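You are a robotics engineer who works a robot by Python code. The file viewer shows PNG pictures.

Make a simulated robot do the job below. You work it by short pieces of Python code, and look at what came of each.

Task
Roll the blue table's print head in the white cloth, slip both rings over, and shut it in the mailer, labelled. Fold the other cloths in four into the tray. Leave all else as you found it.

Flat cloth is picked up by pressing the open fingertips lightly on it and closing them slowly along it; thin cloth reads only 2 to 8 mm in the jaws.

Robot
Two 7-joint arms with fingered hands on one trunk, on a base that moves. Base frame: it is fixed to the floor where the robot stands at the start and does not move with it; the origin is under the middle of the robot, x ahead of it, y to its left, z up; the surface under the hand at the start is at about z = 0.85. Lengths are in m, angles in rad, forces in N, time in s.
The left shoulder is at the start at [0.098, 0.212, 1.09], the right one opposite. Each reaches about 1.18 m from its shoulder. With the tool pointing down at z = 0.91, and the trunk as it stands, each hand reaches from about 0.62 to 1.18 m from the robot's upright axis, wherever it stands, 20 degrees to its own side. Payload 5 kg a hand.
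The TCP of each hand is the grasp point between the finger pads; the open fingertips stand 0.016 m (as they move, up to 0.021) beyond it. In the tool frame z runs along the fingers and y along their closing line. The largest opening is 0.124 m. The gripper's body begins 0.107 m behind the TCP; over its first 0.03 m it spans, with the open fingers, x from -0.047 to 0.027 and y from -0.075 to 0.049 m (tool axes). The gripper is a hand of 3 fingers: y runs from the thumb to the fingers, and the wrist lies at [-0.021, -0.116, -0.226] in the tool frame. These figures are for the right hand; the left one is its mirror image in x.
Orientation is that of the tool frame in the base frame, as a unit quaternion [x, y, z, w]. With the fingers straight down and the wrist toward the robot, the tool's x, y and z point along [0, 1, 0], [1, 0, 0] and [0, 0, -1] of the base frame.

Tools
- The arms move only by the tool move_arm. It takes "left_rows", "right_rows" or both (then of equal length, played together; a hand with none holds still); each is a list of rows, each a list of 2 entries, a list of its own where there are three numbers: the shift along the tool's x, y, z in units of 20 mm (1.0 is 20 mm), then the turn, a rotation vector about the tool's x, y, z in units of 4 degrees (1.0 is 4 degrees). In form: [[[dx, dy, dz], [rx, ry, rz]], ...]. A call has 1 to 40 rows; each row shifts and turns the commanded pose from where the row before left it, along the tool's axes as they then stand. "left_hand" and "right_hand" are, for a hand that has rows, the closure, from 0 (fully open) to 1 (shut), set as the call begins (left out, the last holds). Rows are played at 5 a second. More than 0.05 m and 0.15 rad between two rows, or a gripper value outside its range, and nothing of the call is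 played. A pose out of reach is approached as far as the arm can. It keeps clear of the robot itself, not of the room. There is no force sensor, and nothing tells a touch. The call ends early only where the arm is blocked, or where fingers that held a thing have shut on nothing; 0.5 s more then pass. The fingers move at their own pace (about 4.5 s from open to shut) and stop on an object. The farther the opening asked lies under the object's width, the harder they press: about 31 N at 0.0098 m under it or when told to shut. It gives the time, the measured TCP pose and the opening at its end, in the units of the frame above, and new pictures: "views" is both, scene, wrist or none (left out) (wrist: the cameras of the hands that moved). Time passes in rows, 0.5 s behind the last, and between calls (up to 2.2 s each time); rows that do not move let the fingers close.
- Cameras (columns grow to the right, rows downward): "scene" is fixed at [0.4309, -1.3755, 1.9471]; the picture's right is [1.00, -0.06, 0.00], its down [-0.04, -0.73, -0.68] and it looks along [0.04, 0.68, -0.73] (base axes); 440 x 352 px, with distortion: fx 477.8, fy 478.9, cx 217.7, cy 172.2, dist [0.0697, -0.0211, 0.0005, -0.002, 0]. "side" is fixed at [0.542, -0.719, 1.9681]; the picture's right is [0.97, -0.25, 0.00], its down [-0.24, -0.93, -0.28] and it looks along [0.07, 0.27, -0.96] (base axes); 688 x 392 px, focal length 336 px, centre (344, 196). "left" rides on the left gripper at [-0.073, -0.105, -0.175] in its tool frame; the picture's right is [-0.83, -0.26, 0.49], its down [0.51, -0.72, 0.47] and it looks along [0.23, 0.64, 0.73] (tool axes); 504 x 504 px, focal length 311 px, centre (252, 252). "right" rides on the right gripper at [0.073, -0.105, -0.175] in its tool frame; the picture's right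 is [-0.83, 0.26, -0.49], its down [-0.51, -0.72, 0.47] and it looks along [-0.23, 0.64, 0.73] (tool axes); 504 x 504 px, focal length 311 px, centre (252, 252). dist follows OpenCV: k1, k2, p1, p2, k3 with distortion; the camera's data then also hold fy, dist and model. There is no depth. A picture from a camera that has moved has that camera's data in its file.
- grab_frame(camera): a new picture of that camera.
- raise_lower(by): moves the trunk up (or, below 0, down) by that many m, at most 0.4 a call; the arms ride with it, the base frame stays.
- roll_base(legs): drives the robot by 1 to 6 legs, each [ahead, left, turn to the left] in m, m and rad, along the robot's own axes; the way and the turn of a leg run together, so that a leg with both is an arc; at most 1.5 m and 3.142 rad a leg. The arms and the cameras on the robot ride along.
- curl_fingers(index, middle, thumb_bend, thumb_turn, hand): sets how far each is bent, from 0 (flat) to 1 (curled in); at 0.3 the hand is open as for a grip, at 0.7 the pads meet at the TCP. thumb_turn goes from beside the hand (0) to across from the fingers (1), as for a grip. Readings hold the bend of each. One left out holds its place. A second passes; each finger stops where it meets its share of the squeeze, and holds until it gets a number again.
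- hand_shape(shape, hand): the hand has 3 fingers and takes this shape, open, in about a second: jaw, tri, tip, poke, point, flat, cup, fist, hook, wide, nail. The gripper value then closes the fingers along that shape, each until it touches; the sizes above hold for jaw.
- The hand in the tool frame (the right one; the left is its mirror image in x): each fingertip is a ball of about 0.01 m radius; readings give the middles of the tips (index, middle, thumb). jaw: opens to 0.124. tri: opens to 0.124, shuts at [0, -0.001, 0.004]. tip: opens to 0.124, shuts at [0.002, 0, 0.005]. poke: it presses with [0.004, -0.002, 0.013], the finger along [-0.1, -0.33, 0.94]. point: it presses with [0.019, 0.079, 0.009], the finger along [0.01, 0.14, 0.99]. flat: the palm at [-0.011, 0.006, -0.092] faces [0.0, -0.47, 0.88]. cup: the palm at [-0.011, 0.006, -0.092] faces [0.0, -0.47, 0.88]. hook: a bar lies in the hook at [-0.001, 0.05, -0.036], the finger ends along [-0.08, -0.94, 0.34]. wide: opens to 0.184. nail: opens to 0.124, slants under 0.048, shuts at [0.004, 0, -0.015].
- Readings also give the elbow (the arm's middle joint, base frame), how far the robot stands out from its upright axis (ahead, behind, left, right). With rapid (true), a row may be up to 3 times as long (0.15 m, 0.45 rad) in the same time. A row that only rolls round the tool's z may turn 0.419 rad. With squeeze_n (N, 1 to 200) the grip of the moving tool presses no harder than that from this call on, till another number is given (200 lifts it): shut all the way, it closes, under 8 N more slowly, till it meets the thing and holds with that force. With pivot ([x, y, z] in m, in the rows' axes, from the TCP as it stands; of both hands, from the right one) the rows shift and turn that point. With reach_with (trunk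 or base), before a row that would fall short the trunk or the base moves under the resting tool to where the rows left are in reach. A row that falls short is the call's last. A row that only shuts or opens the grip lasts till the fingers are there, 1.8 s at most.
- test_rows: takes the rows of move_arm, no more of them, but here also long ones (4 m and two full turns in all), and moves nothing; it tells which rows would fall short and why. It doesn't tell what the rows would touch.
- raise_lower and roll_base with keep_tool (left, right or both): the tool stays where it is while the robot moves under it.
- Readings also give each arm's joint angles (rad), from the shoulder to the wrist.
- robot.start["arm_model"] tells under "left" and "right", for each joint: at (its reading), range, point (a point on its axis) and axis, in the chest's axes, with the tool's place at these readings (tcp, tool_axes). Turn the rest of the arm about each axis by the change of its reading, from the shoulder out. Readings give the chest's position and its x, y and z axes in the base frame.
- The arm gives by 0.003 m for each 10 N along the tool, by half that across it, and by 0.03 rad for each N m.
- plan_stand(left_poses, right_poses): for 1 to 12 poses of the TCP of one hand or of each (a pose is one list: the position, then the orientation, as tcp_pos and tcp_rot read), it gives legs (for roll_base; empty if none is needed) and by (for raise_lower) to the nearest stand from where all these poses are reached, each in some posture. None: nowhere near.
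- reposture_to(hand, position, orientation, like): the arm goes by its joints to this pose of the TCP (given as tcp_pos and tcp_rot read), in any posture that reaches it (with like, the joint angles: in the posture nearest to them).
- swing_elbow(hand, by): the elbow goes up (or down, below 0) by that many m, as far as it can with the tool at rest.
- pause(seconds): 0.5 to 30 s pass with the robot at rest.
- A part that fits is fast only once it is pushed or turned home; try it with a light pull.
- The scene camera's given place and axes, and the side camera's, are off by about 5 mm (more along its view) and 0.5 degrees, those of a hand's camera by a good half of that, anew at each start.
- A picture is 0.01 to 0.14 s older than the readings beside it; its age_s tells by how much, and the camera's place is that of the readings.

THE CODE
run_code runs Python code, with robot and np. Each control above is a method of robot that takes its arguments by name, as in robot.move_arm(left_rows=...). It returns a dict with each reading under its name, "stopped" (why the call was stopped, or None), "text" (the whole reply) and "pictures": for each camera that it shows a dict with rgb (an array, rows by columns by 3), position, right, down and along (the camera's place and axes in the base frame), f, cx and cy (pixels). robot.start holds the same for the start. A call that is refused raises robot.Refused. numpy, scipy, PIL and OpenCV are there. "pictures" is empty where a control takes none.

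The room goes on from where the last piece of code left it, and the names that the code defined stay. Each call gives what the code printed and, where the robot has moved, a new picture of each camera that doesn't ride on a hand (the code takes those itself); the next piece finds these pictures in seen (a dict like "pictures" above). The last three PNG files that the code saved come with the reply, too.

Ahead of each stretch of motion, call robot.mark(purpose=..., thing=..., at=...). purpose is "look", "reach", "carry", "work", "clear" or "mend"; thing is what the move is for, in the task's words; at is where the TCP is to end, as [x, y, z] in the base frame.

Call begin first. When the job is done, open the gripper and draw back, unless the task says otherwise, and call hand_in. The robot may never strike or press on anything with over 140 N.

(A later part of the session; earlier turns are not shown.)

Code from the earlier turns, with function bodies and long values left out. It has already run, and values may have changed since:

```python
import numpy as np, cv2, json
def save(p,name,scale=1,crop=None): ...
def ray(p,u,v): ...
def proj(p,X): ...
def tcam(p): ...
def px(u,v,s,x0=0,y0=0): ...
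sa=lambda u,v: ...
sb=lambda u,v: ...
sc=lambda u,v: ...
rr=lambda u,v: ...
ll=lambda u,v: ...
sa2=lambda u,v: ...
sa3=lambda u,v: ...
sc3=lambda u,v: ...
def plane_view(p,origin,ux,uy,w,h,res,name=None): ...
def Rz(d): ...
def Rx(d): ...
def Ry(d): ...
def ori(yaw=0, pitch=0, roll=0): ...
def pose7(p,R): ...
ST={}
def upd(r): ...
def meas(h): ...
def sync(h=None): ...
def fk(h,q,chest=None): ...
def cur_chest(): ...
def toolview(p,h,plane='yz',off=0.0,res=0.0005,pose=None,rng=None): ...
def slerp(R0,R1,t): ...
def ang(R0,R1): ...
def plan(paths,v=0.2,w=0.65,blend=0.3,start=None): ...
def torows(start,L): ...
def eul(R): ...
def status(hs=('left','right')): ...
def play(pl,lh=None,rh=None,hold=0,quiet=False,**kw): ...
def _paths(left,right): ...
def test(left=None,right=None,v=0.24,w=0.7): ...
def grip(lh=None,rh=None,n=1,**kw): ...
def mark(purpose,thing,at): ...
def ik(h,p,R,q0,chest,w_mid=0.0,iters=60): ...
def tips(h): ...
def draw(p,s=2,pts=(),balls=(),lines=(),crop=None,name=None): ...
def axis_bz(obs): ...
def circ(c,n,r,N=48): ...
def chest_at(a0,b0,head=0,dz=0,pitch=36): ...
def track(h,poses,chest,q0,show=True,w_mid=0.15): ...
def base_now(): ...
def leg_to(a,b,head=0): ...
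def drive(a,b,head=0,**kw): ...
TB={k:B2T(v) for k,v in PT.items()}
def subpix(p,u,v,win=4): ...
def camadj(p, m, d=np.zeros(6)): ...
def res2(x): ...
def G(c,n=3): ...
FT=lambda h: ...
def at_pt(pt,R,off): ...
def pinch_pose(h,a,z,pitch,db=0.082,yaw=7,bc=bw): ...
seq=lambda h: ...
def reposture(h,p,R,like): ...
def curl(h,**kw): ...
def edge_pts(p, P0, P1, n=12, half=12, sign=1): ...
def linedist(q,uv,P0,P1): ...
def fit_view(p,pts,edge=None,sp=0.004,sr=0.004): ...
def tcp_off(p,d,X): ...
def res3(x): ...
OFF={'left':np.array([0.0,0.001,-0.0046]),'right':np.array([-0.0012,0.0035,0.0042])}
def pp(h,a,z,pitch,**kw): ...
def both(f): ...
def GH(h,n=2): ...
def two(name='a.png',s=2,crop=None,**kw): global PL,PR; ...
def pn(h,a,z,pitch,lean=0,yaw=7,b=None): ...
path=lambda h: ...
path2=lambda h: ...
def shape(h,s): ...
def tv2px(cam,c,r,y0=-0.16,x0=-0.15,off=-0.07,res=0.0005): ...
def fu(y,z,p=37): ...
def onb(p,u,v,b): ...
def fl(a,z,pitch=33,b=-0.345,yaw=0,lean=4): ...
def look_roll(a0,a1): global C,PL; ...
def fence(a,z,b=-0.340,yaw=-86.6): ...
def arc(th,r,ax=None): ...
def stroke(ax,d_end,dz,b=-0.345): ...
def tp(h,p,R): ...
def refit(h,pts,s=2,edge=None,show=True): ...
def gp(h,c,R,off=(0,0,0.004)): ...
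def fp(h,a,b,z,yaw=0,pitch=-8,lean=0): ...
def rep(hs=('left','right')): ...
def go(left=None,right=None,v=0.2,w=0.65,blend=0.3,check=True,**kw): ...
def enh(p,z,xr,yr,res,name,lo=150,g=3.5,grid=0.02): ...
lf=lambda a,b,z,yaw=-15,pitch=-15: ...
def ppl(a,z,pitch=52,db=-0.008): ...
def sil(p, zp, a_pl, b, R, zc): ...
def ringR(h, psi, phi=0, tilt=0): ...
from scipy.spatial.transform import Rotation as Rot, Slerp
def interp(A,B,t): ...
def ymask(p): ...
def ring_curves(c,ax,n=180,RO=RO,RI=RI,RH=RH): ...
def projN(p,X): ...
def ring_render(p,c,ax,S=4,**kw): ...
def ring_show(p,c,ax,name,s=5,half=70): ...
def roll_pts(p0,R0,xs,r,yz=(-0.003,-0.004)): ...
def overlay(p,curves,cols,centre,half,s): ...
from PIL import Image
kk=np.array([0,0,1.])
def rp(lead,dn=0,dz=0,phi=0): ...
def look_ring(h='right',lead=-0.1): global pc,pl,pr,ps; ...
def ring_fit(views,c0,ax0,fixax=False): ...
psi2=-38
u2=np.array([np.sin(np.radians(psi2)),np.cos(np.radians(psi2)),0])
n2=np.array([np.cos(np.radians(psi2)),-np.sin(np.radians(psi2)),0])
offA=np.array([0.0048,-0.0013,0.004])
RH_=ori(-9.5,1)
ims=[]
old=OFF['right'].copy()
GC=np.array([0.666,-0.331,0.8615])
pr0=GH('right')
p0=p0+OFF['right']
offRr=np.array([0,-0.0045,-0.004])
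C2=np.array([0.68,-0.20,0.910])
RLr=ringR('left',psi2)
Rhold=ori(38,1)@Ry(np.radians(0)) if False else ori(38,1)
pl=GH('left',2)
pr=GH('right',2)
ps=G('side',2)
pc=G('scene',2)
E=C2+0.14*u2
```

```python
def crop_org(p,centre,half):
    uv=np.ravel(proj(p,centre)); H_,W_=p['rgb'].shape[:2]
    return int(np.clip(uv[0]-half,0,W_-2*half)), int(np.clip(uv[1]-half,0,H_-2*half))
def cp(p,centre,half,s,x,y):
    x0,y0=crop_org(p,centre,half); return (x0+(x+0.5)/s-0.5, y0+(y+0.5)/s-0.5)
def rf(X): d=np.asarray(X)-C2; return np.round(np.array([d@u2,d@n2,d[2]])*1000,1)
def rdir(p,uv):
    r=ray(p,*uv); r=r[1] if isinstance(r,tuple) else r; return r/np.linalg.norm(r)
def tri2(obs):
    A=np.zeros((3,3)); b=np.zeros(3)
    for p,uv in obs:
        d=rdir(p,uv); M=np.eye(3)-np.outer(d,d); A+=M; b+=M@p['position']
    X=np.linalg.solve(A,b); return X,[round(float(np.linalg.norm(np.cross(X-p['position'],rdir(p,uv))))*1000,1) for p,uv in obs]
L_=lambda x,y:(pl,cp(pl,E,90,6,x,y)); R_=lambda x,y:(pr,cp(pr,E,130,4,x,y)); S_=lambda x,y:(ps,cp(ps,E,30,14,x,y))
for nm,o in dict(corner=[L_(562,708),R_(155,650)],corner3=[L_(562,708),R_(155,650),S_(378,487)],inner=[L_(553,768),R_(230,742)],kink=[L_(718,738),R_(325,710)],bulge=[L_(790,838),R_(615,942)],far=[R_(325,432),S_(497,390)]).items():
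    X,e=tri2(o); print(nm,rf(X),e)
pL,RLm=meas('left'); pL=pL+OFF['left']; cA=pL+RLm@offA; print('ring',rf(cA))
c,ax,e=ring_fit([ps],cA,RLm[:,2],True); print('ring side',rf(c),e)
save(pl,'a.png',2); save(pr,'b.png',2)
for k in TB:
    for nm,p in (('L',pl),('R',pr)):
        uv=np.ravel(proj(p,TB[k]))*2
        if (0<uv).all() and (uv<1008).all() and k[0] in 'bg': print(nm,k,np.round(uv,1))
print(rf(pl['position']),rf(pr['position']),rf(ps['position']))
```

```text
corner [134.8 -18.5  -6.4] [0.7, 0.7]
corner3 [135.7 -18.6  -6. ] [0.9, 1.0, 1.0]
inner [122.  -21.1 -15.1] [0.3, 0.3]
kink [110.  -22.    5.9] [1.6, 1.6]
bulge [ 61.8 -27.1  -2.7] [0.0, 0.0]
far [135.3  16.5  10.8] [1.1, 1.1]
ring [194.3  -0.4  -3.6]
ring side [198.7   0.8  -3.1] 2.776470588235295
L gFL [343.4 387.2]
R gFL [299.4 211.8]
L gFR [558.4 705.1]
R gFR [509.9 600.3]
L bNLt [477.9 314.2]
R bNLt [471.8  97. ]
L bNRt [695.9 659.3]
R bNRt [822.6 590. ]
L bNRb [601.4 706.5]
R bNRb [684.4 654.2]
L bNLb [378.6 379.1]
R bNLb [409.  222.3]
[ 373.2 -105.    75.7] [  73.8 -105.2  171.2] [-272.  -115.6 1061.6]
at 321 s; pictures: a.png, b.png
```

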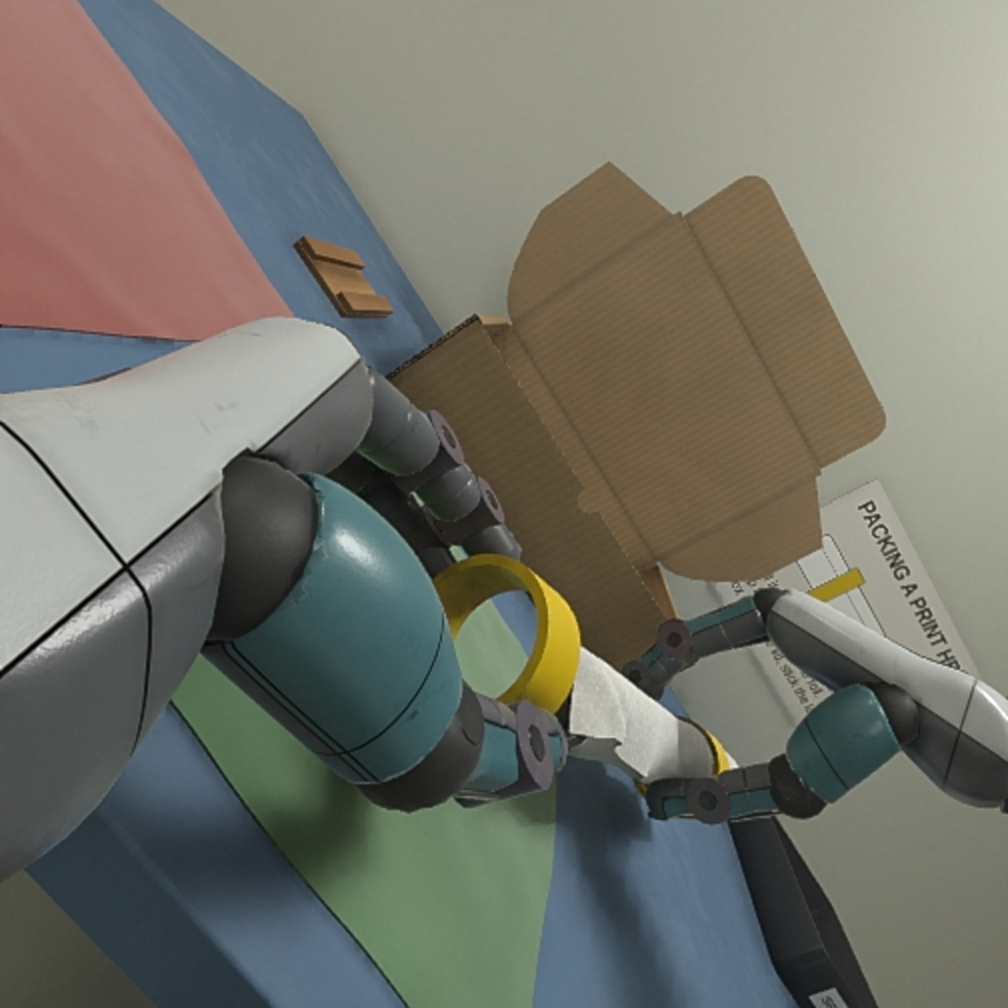

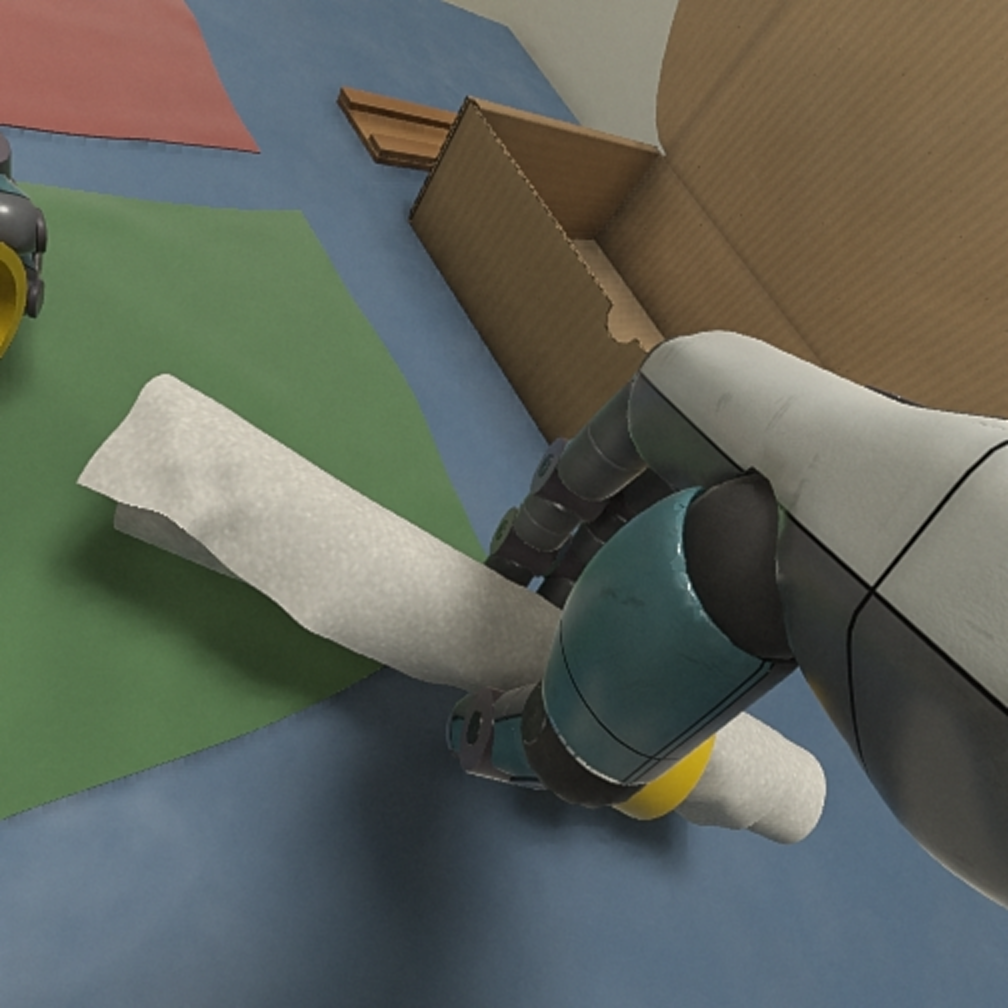

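```python
R4=Rot.from_rotvec(np.cross(u2,kk)*np.radians(4)).as_matrix()
u3=R4@u2; k3=R4@kk; Rhold2=R4@Rhold
def rf(X): d=np.asarray(X)-C2; return np.round(np.array([d@u3,d@n2,d@k3])*1000,1)
def lp(lead,n,z,phi=0,tilt=0,dpsi=0):
    return gp('left',C2+(lead+13)*1e-3*u3+n*1e-3*n2+z*1e-3*k3,ringR('left',psi2+dpsi,phi,tilt),offA)
mark('work','ring (left), slip it over the roll',lp(50,0,-2)[0])
go(right=[gp('right',C2,Rhold2,offRr)],left=[lp(143,-1,-5.5)],v=0.04,w=0.2)
def look_ring2(s=140):
    global pl,pr,ps,pc,E
    pl=GH('left',2); pr=GH('right',2); ps=G('side',2)
    E=C2+s*1e-3*u3
    Image.fromarray(overlay(pl,[],[],E,80,6)).save('a.png')
    Image.fromarray(overlay(pr,[],[],E,130,4)).save('b.png')
    Image.fromarray(overlay(ps,[],[],E,30,14)).save('c.png')
look_ring2()
```

```text
rows 7 t 323.0
left tcp [ 0.5822 -0.0758  0.9254] z=[ 0.62 -0.79 -0.  ] y=[ 0.79  0.62 -0.  ] err mm [ 0.5 -1.1  0.6] deg 0.3 w 0.048 q [0.653, 0.583, -0.571, 2.224, -0.485, -0.661, 2.543] elb [0.05 0.33 0.78]
right tcp [ 0.6814 -0.2009  0.9034] z=[-0.03  0.07 -1.  ] y=[0.79 0.61 0.02] err mm [-0.1 -0.5  0. ] deg 0.2 w 0.0252 q [1.644, 0.709, -1.061, 1.768, 1.133, -1.159, 0.3] elb [ 0.32 -0.63  1.03]
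at 323 s; pictures: scene, side, a.png, b.png, c.png
```

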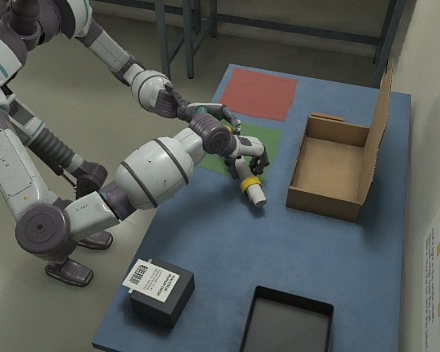

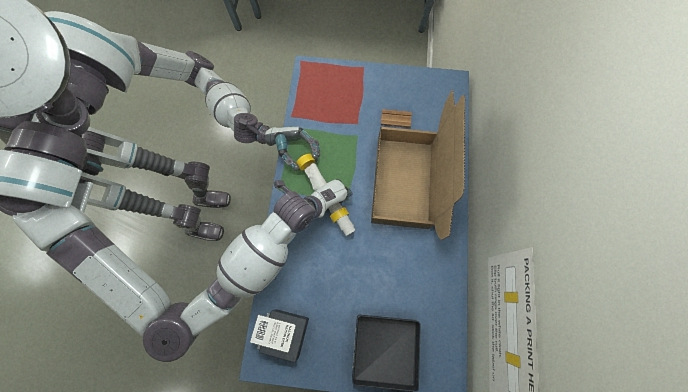

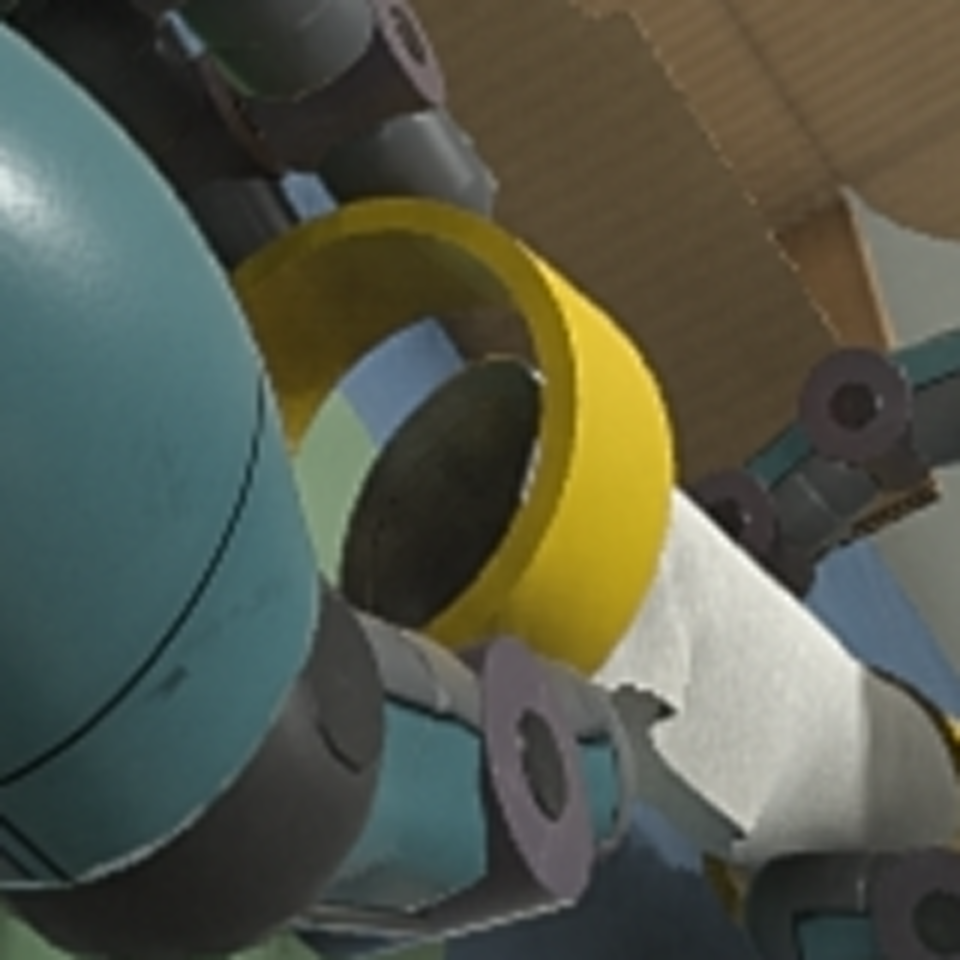

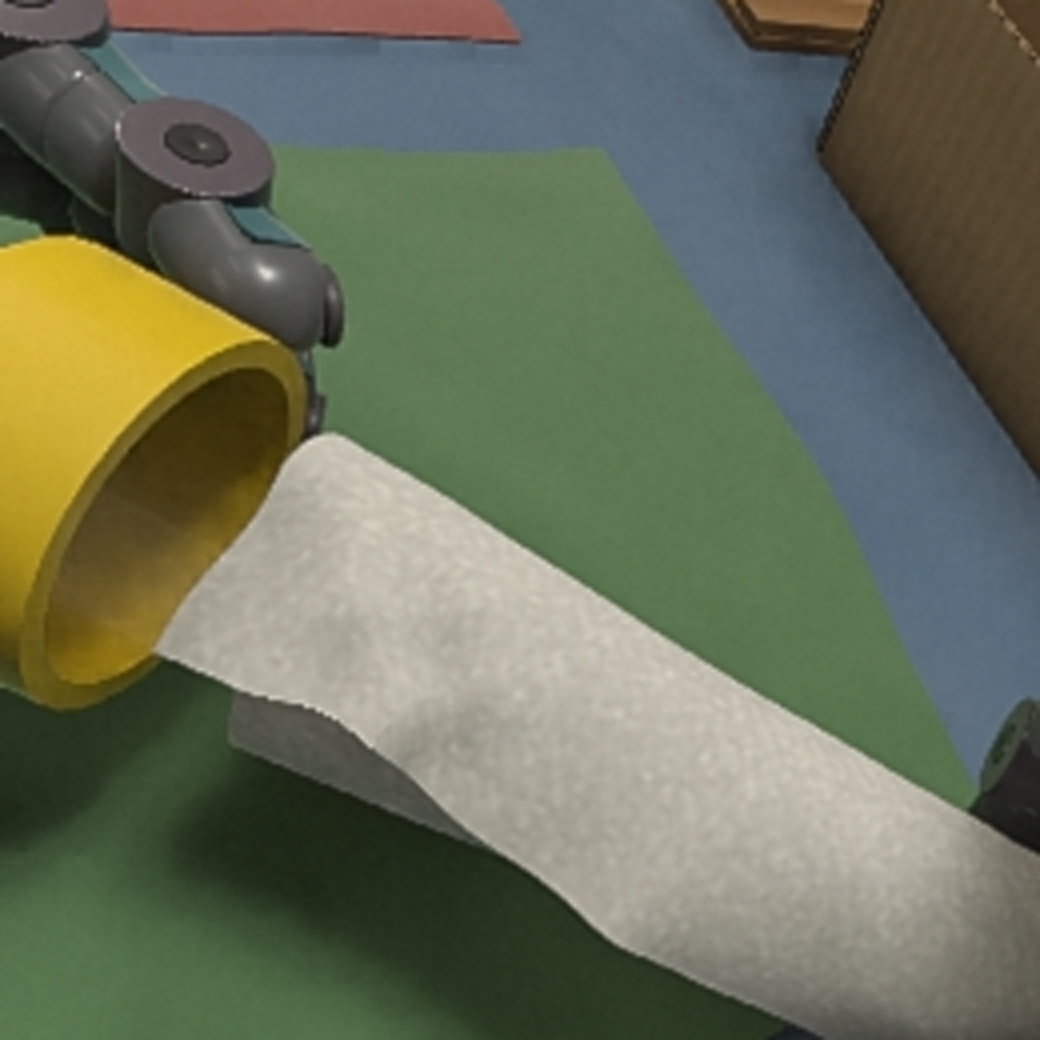

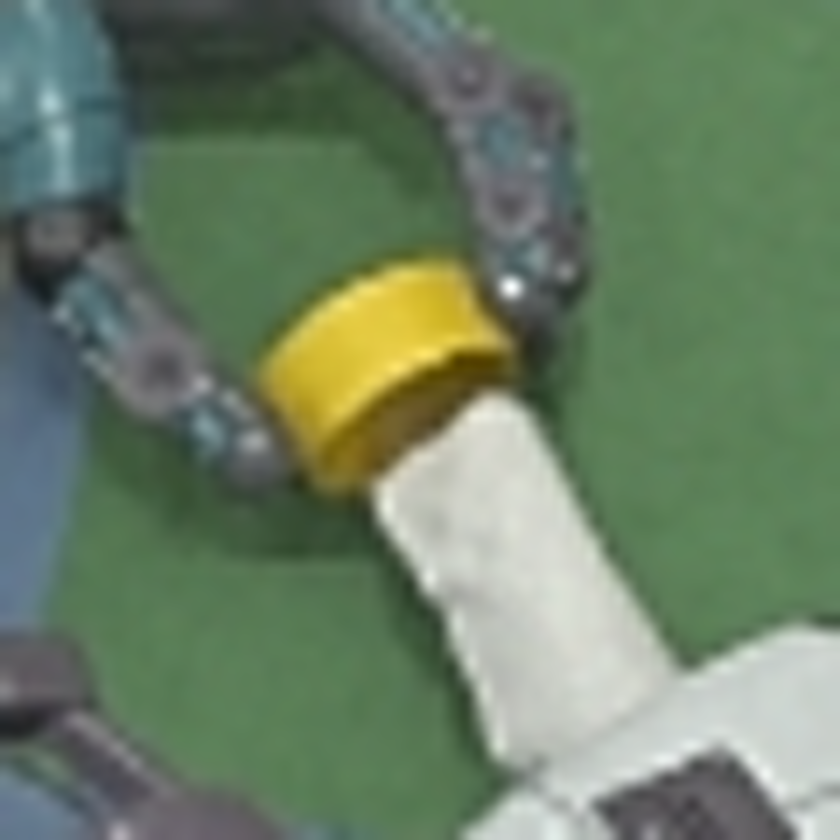

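```python
def onplane(p,uv,s):
    d=rdir(p,uv); t=(s*1e-3-(p['position']-C2)@u3)/(d@u3); return rf(p['position']+t*d)
pts_=[(543,380),(522,362),(495,356),(465,364),(420,400),(375,460),(348,530),(342,580)]
for s in (135,130,125):
    print(s,[tuple(onplane(pl,cp(pl,E,80,6,*q),s)[1:]) for q in pts_])
pL,RLm=meas('left'); pL=pL+OFF['left']; cA=pL+RLm@offA; print('ring by arm',rf(cA))
def ring_fit2(views,c0,ax0):
    from scipy.optimize import minimize
    data=[]
    for p in views:
        im=p['rgb'].astype(int); y=ymask(p)&((im[...,0]-im[...,1])<0.27*im[...,0])&(im[...,0]>=im[...,1]); bg=((im[...,1]-im[...,0])>12)&((im[...,1]-im[...,2])>15)
        uv=np.ravel(proj(p,c0)); rr=0.05*p['f']/np.linalg.norm(c0-p['position'])
        yy,xx=np.ogrid[:y.shape[0],:y.shape[1]]; near=(xx-uv[0])**2+(yy-uv[1])**2<rr**2
        data.append((p,y&near,bg))
    def f(x):
        return sum((1-(m:=ring_render(p,c0+x*1e-3,ax0,3)))[y].sum()+m[bg].sum() for p,y,bg in data)
    r=minimize(f,np.zeros(3),method='Powell',options=dict(xtol=0.05,ftol=1e-3,maxfev=300)); return c0+r.x*1e-3,r.fun
axA=RLm@np.array([0.032,0,1])
c,e=ring_fit2([pr],cA,axA); print('ring by right cam',rf(c),e)
cur=ring_curves(cA,axA,60)
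Image.fromarray(overlay(pr,cur,[(255,0,0)]*4,E,130,4)).save('a.png')
Image.fromarray(overlay(pr,ring_curves(c,axA,60),[(255,0,0)]*4,E,130,4)).save('b.png')
```

```text
135 [(np.float64(12.1), np.float64(9.9)), (np.float64(15.8), np.float64(8.1)), (np.float64(18.5), np.float64(4.9)), (np.float64(19.4), np.float64(0.7)), (np.float64(17.6), np.float64(-6.7)), (np.float64(12.6), np.float64(-14.9)), (np.float64(5.3), np.float64(-20.9)), (np.float64(-0.7), np.float64(-23.3))]
130 [(np.float64(15.0), np.float64(8.6)), (np.float64(18.8), np.float64(6.7)), (np.float64(21.5), np.float64(3.5)), (np.float64(22.5), np.float64(-0.8)), (np.float64(20.7), np.float64(-8.3)), (np.float64(15.5), np.float64(-16.8)), (np.float64(8.0), np.float64(-22.9)), (np.float64(1.9), np.float64(-25.4))]
125 [(np.float64(17.9), np.float64(7.4)), (np.float64(21.8), np.float64(5.4)), (np.float64(24.6), np.float64(2.1)), (np.float64(25.6), np.float64(-2.3)), (np.float64(23.7), np.float64(-10.0)), (np.float64(18.4), np.float64(-18.6)), (np.float64(10.7), np.float64(-25.0)), (np.float64(4.5), np.float64(-27.5))]
ring by arm [154.9  -1.3  -4.8]
ring by right cam [ 1.547e+02 -2.400e+00 -1.000e-01] 6.666666666666668
at 323 s; pictures: a.png, b.png
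```

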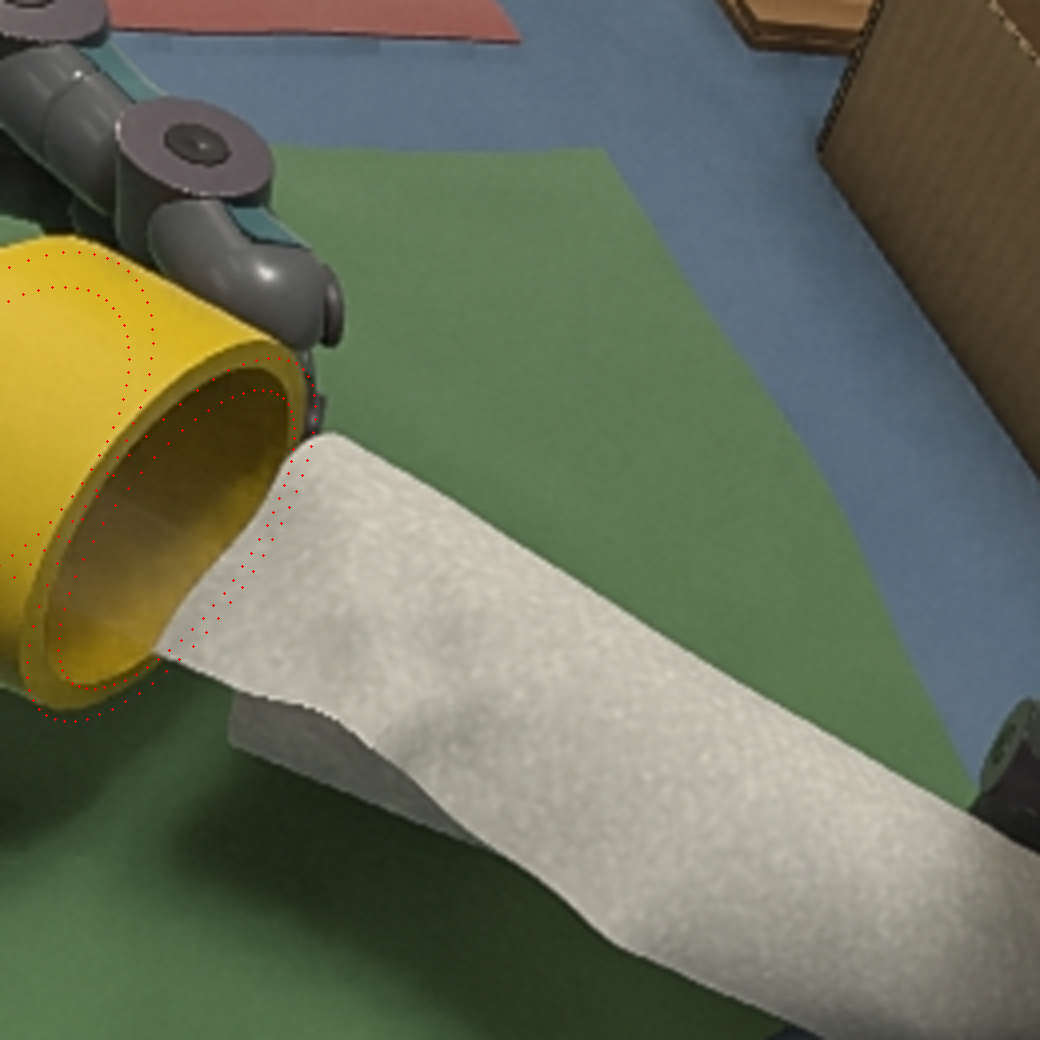

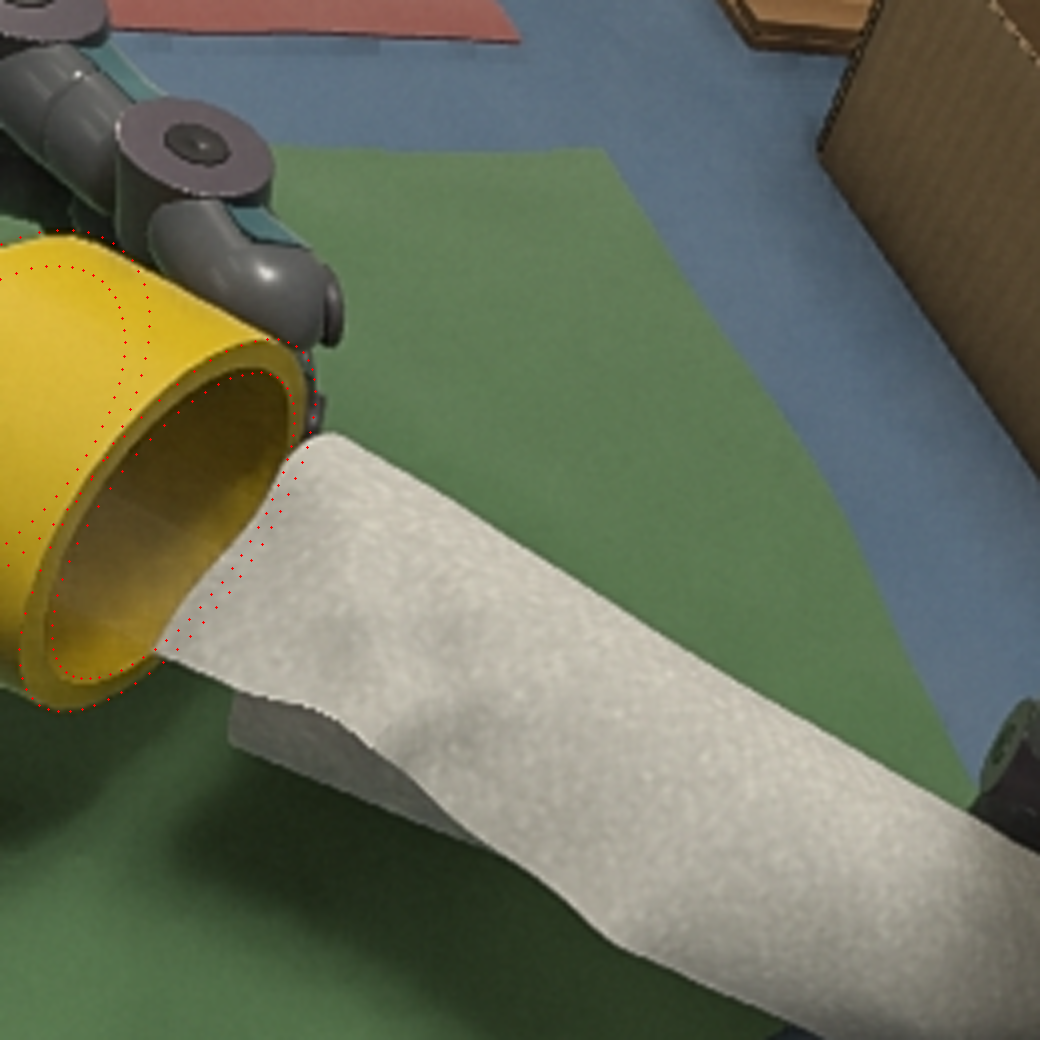

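```python
go(left=[lp(128,-1.0,-5.7),lp(116,-1.8,-5.7),lp(100,-1.8,-5.3)],v=0.016)
look_ring2(120)
print(ST['left_width'],ST['right_width'])
```

```text
rows 15 t 326.4
left tcp [ 0.608  -0.1093  0.9223] z=[ 0.62 -0.79 -0.  ] y=[ 0.79  0.62 -0.  ] err mm [ 0.5 -0.3  0.3] deg 0.3 w 0.048 q [0.721, 0.508, -0.618, 2.152, -0.496, -0.677, 2.517] elb [0.08 0.3  0.77]
0.048 0.0252
at 327 s; pictures: scene, side, a.png, b.png, c.png
```

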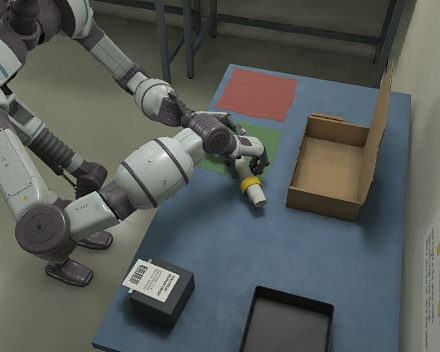

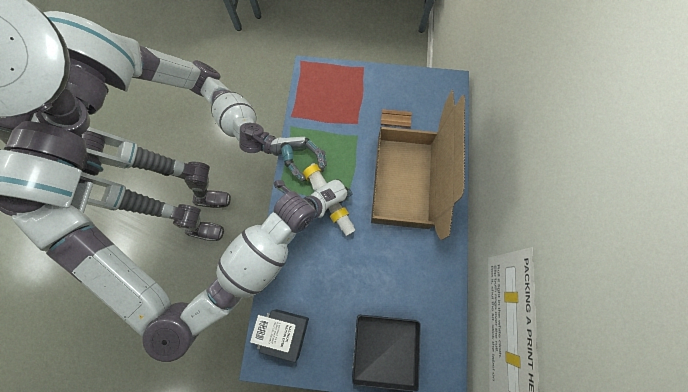

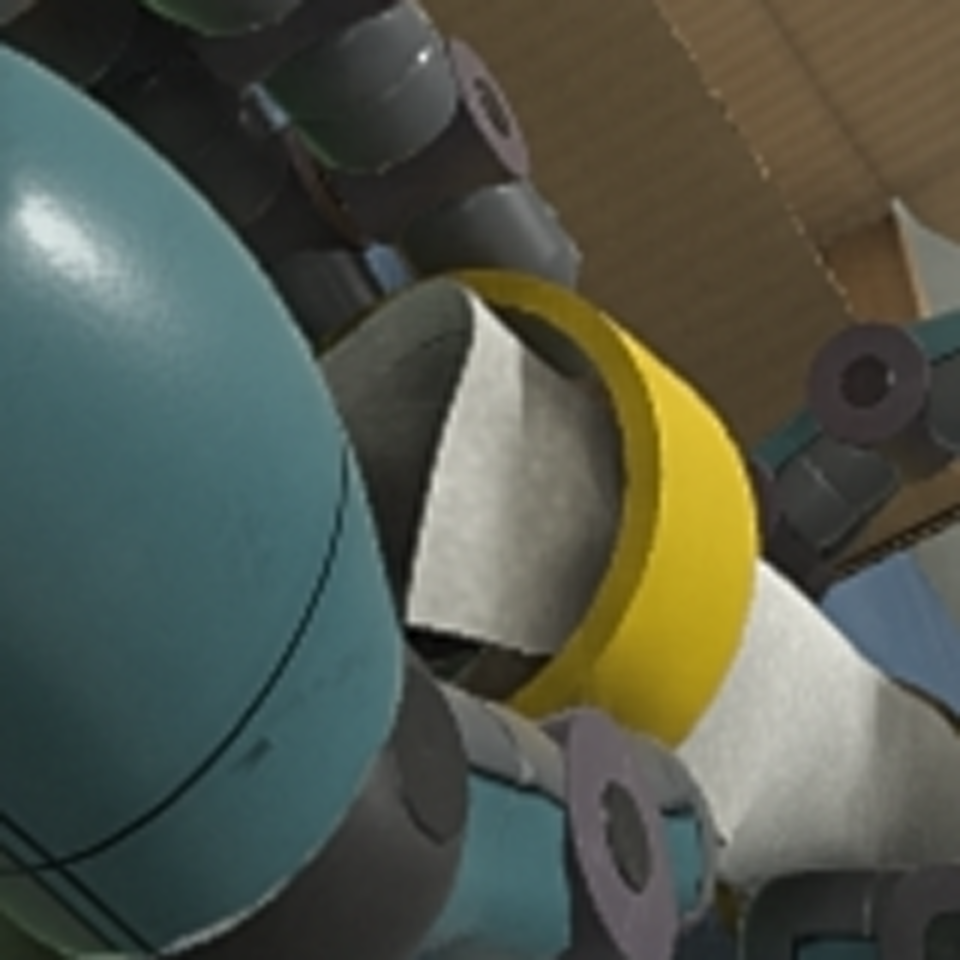

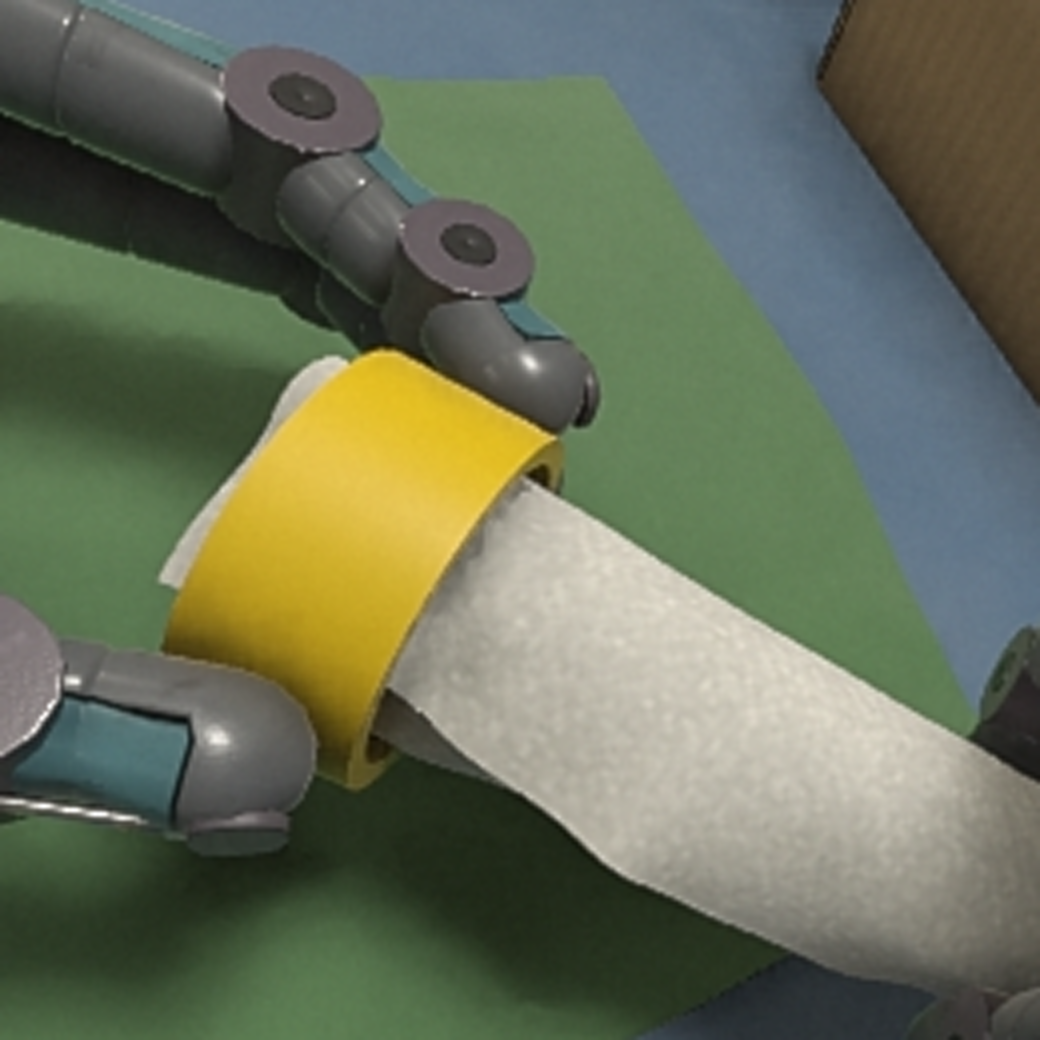

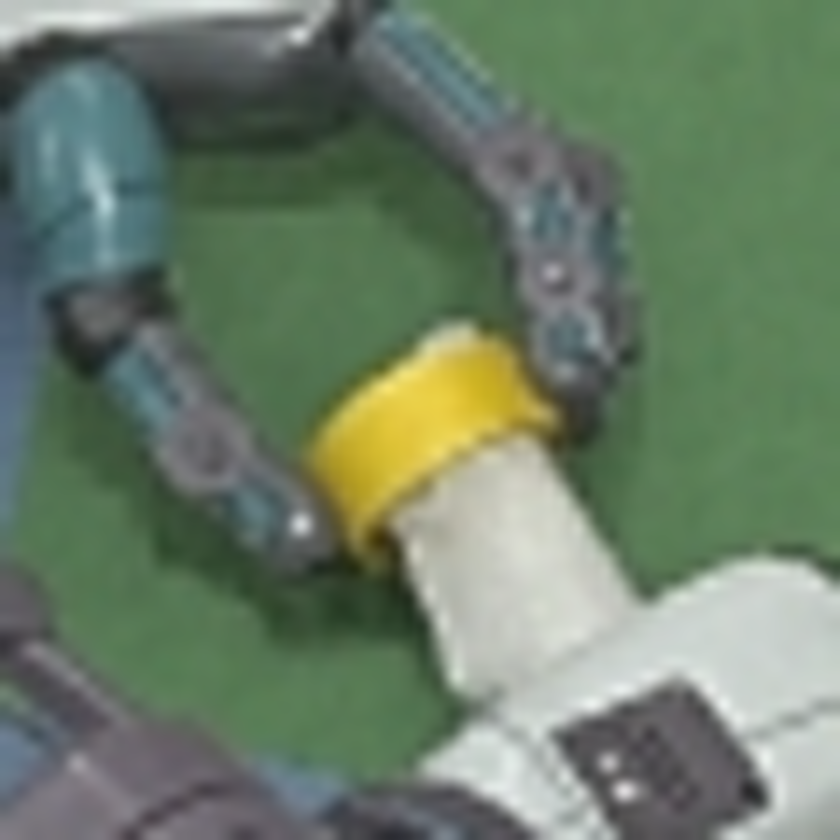

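```python
go(left=[lp(70,-2.6,-4.6),lp(45,-2.4,-4.0)],v=0.028)
look_ring2(75)
print(ST['left_width'],ST['right_width'])
```

```text
rows 12 t 329.5
left tcp [ 0.6416 -0.1534  0.9205] z=[ 0.62 -0.79 -0.  ] y=[ 0.79  0.62 -0.  ] err mm [ 0.7 -0.7  1. ] deg 0.3 w 0.048 q [0.801, 0.408, -0.667, 2.054, -0.515, -0.689, 2.492] elb [0.12 0.25 0.76]
0.048 0.0252
at 330 s; pictures: scene, side, a.png, b.png, c.png
```

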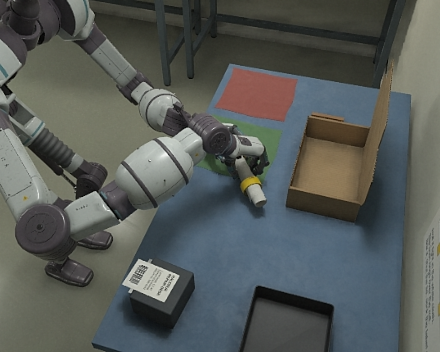

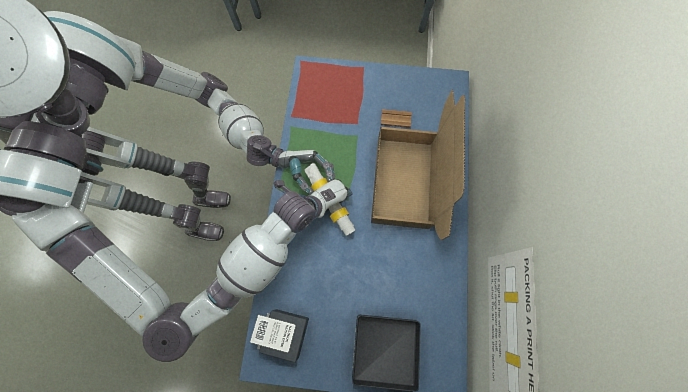

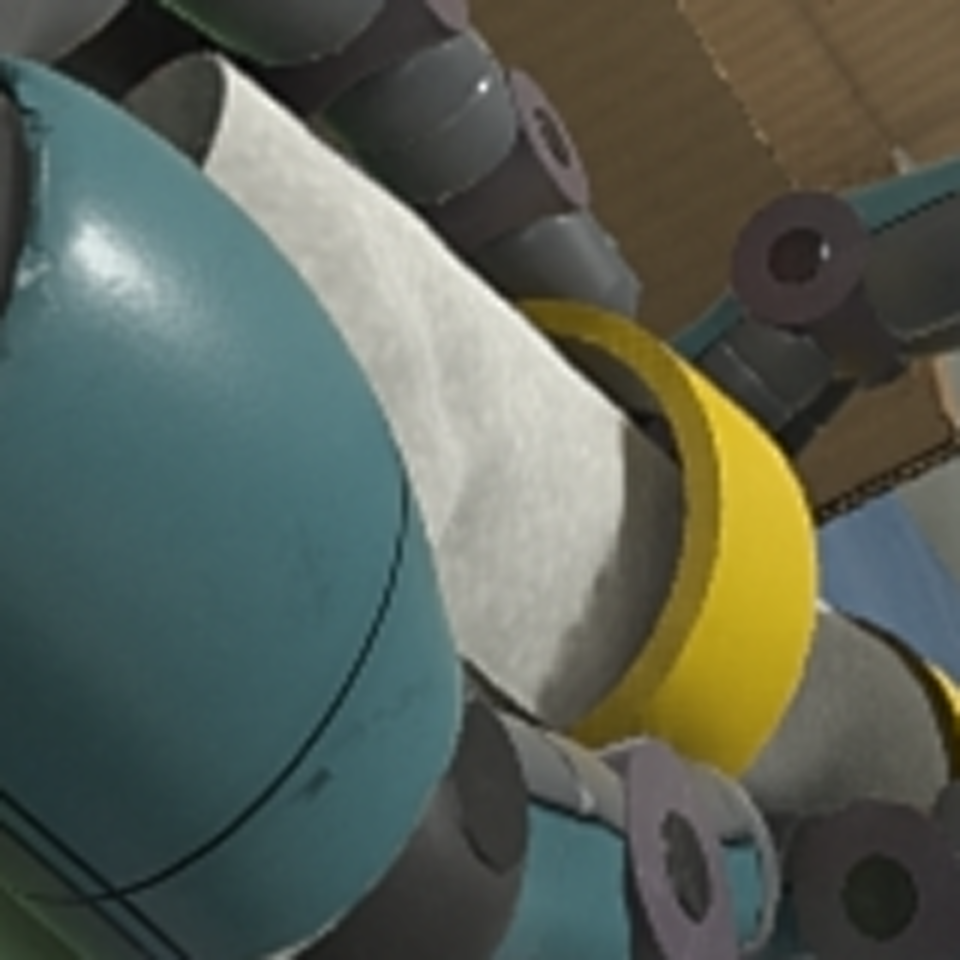

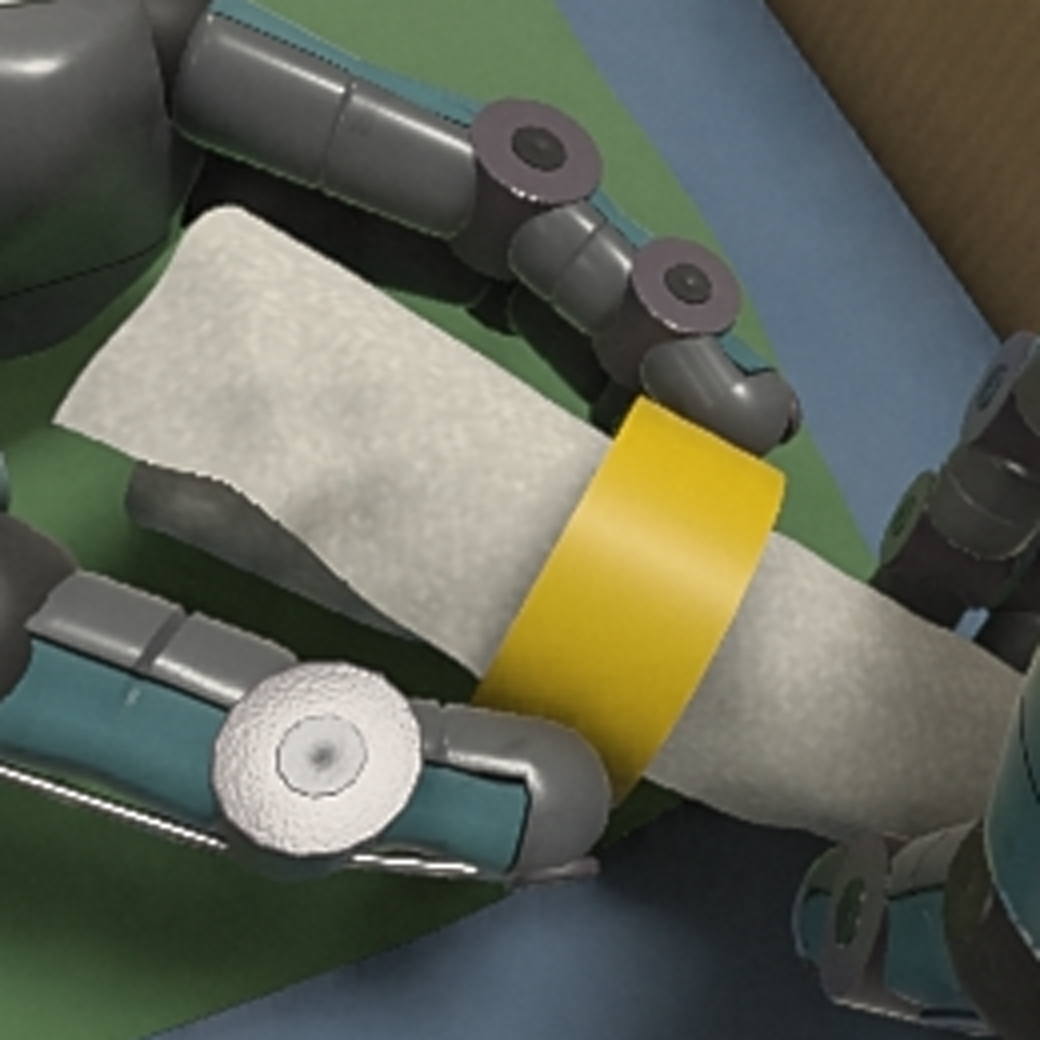

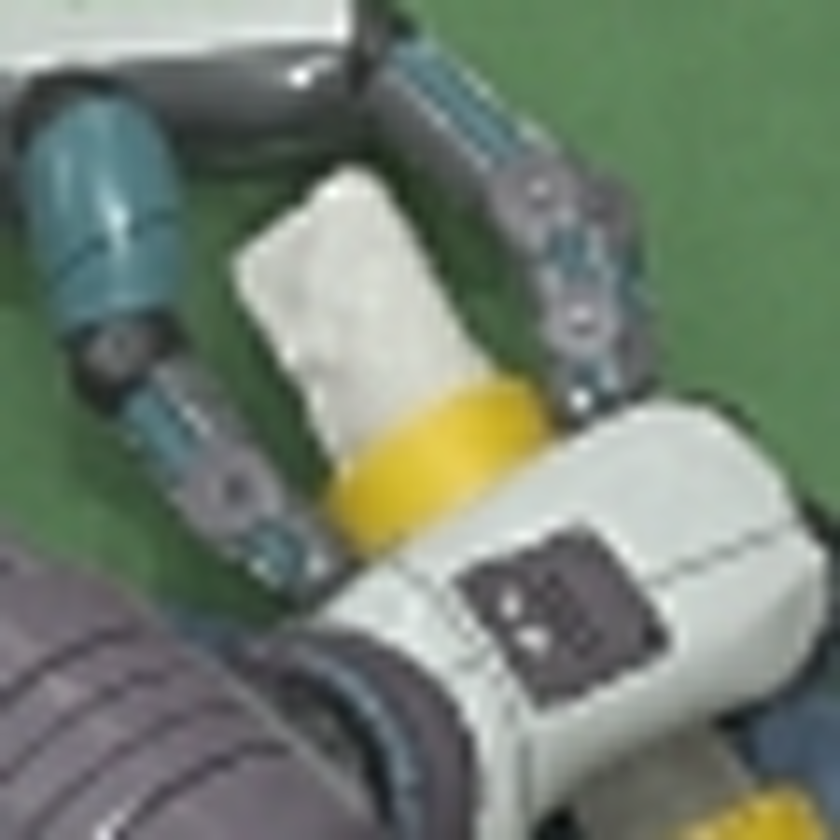

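```python
mark('clear','ring (left)',(0.60,0.14,1.0))
go(left=[lp(45,-2.0,-6.5)],v=0.02,quiet=True)
grip(lh=0.33)
go(left=[lp(150,-1.5,-4),gp('left',C2+0.215*u2+[0,0,0.045],ringR('left',psi2,0,10),offA),gp('left',(0.58,0.14,1.04),ringR('left',-35,0,40),offA)],v=0.13)
def holdR(yaw,pitch=2):
    R=ori(yaw,pitch); x=R[:,0]; return Rot.from_rotvec(np.cross(x,kk)/np.linalg.norm(np.cross(x,kk))*np.radians(2)).as_matrix()@R
BX=np.array([0.93,-0.0925,0.99])
mark('carry','roll into the mailer',gp('right',(0.93,-0.0925,0.876),holdR(0),offRr)[0])
go(right=[gp('right',(0.69,-0.19,0.96),holdR(30),offRr),gp('right',(0.76,-0.14,0.995),holdR(10),offRr),gp('right',BX,holdR(0),offRr)],v=0.12,w=0.4)
pr=GH('right',2); save(pr,'a.png',2)
pl=GH('left',2); save(pl,'b.png',2)
ps=G('side'); save(ps,'c.png',5,crop=(310,90,500,260))
print(ST['right_width'])
```

```text
rows 1 t 332.2
left tcp [ 0.6413 -0.1532  0.9179] z=[ 0.62 -0.79 -0.  ] y=[ 0.79  0.62 -0.  ] err mm [ 0.2 -0.8  0.9] deg 0.3 w 0.083 q [0.796, 0.407, -0.663, 2.051, -0.518, -0.682, 2.494] elb [0.12 0.25 0.76]
rows 16 t 335.8
left tcp [0.5813 0.1383 1.0522] z=[ 0.44 -0.63 -0.64] y=[0.82 0.57 0.  ] err mm [ 0.3 -1.4  1.4] deg 0.1 w 0.0832 q [1.162, 1.309, -0.539, 2.335, 0.757, -1.025, 1.958] elb [0.08 0.54 1.09]
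rows 16 t 340.3
right tcp [ 0.9323 -0.0958  0.9838] z=[ 0.04  0.03 -1.  ] y=[ 1.   -0.    0.04] err mm [-0.4 -0.1  0.3] deg 0.3 w 0.0252 q [1.948, 0.127, -1.122, 0.887, 0.757, -1.234, 0.712] elb [ 0.45 -0.37  1.12]
0.0252
at 340 s; pictures: scene, side, a.png, b.png, c.png
```

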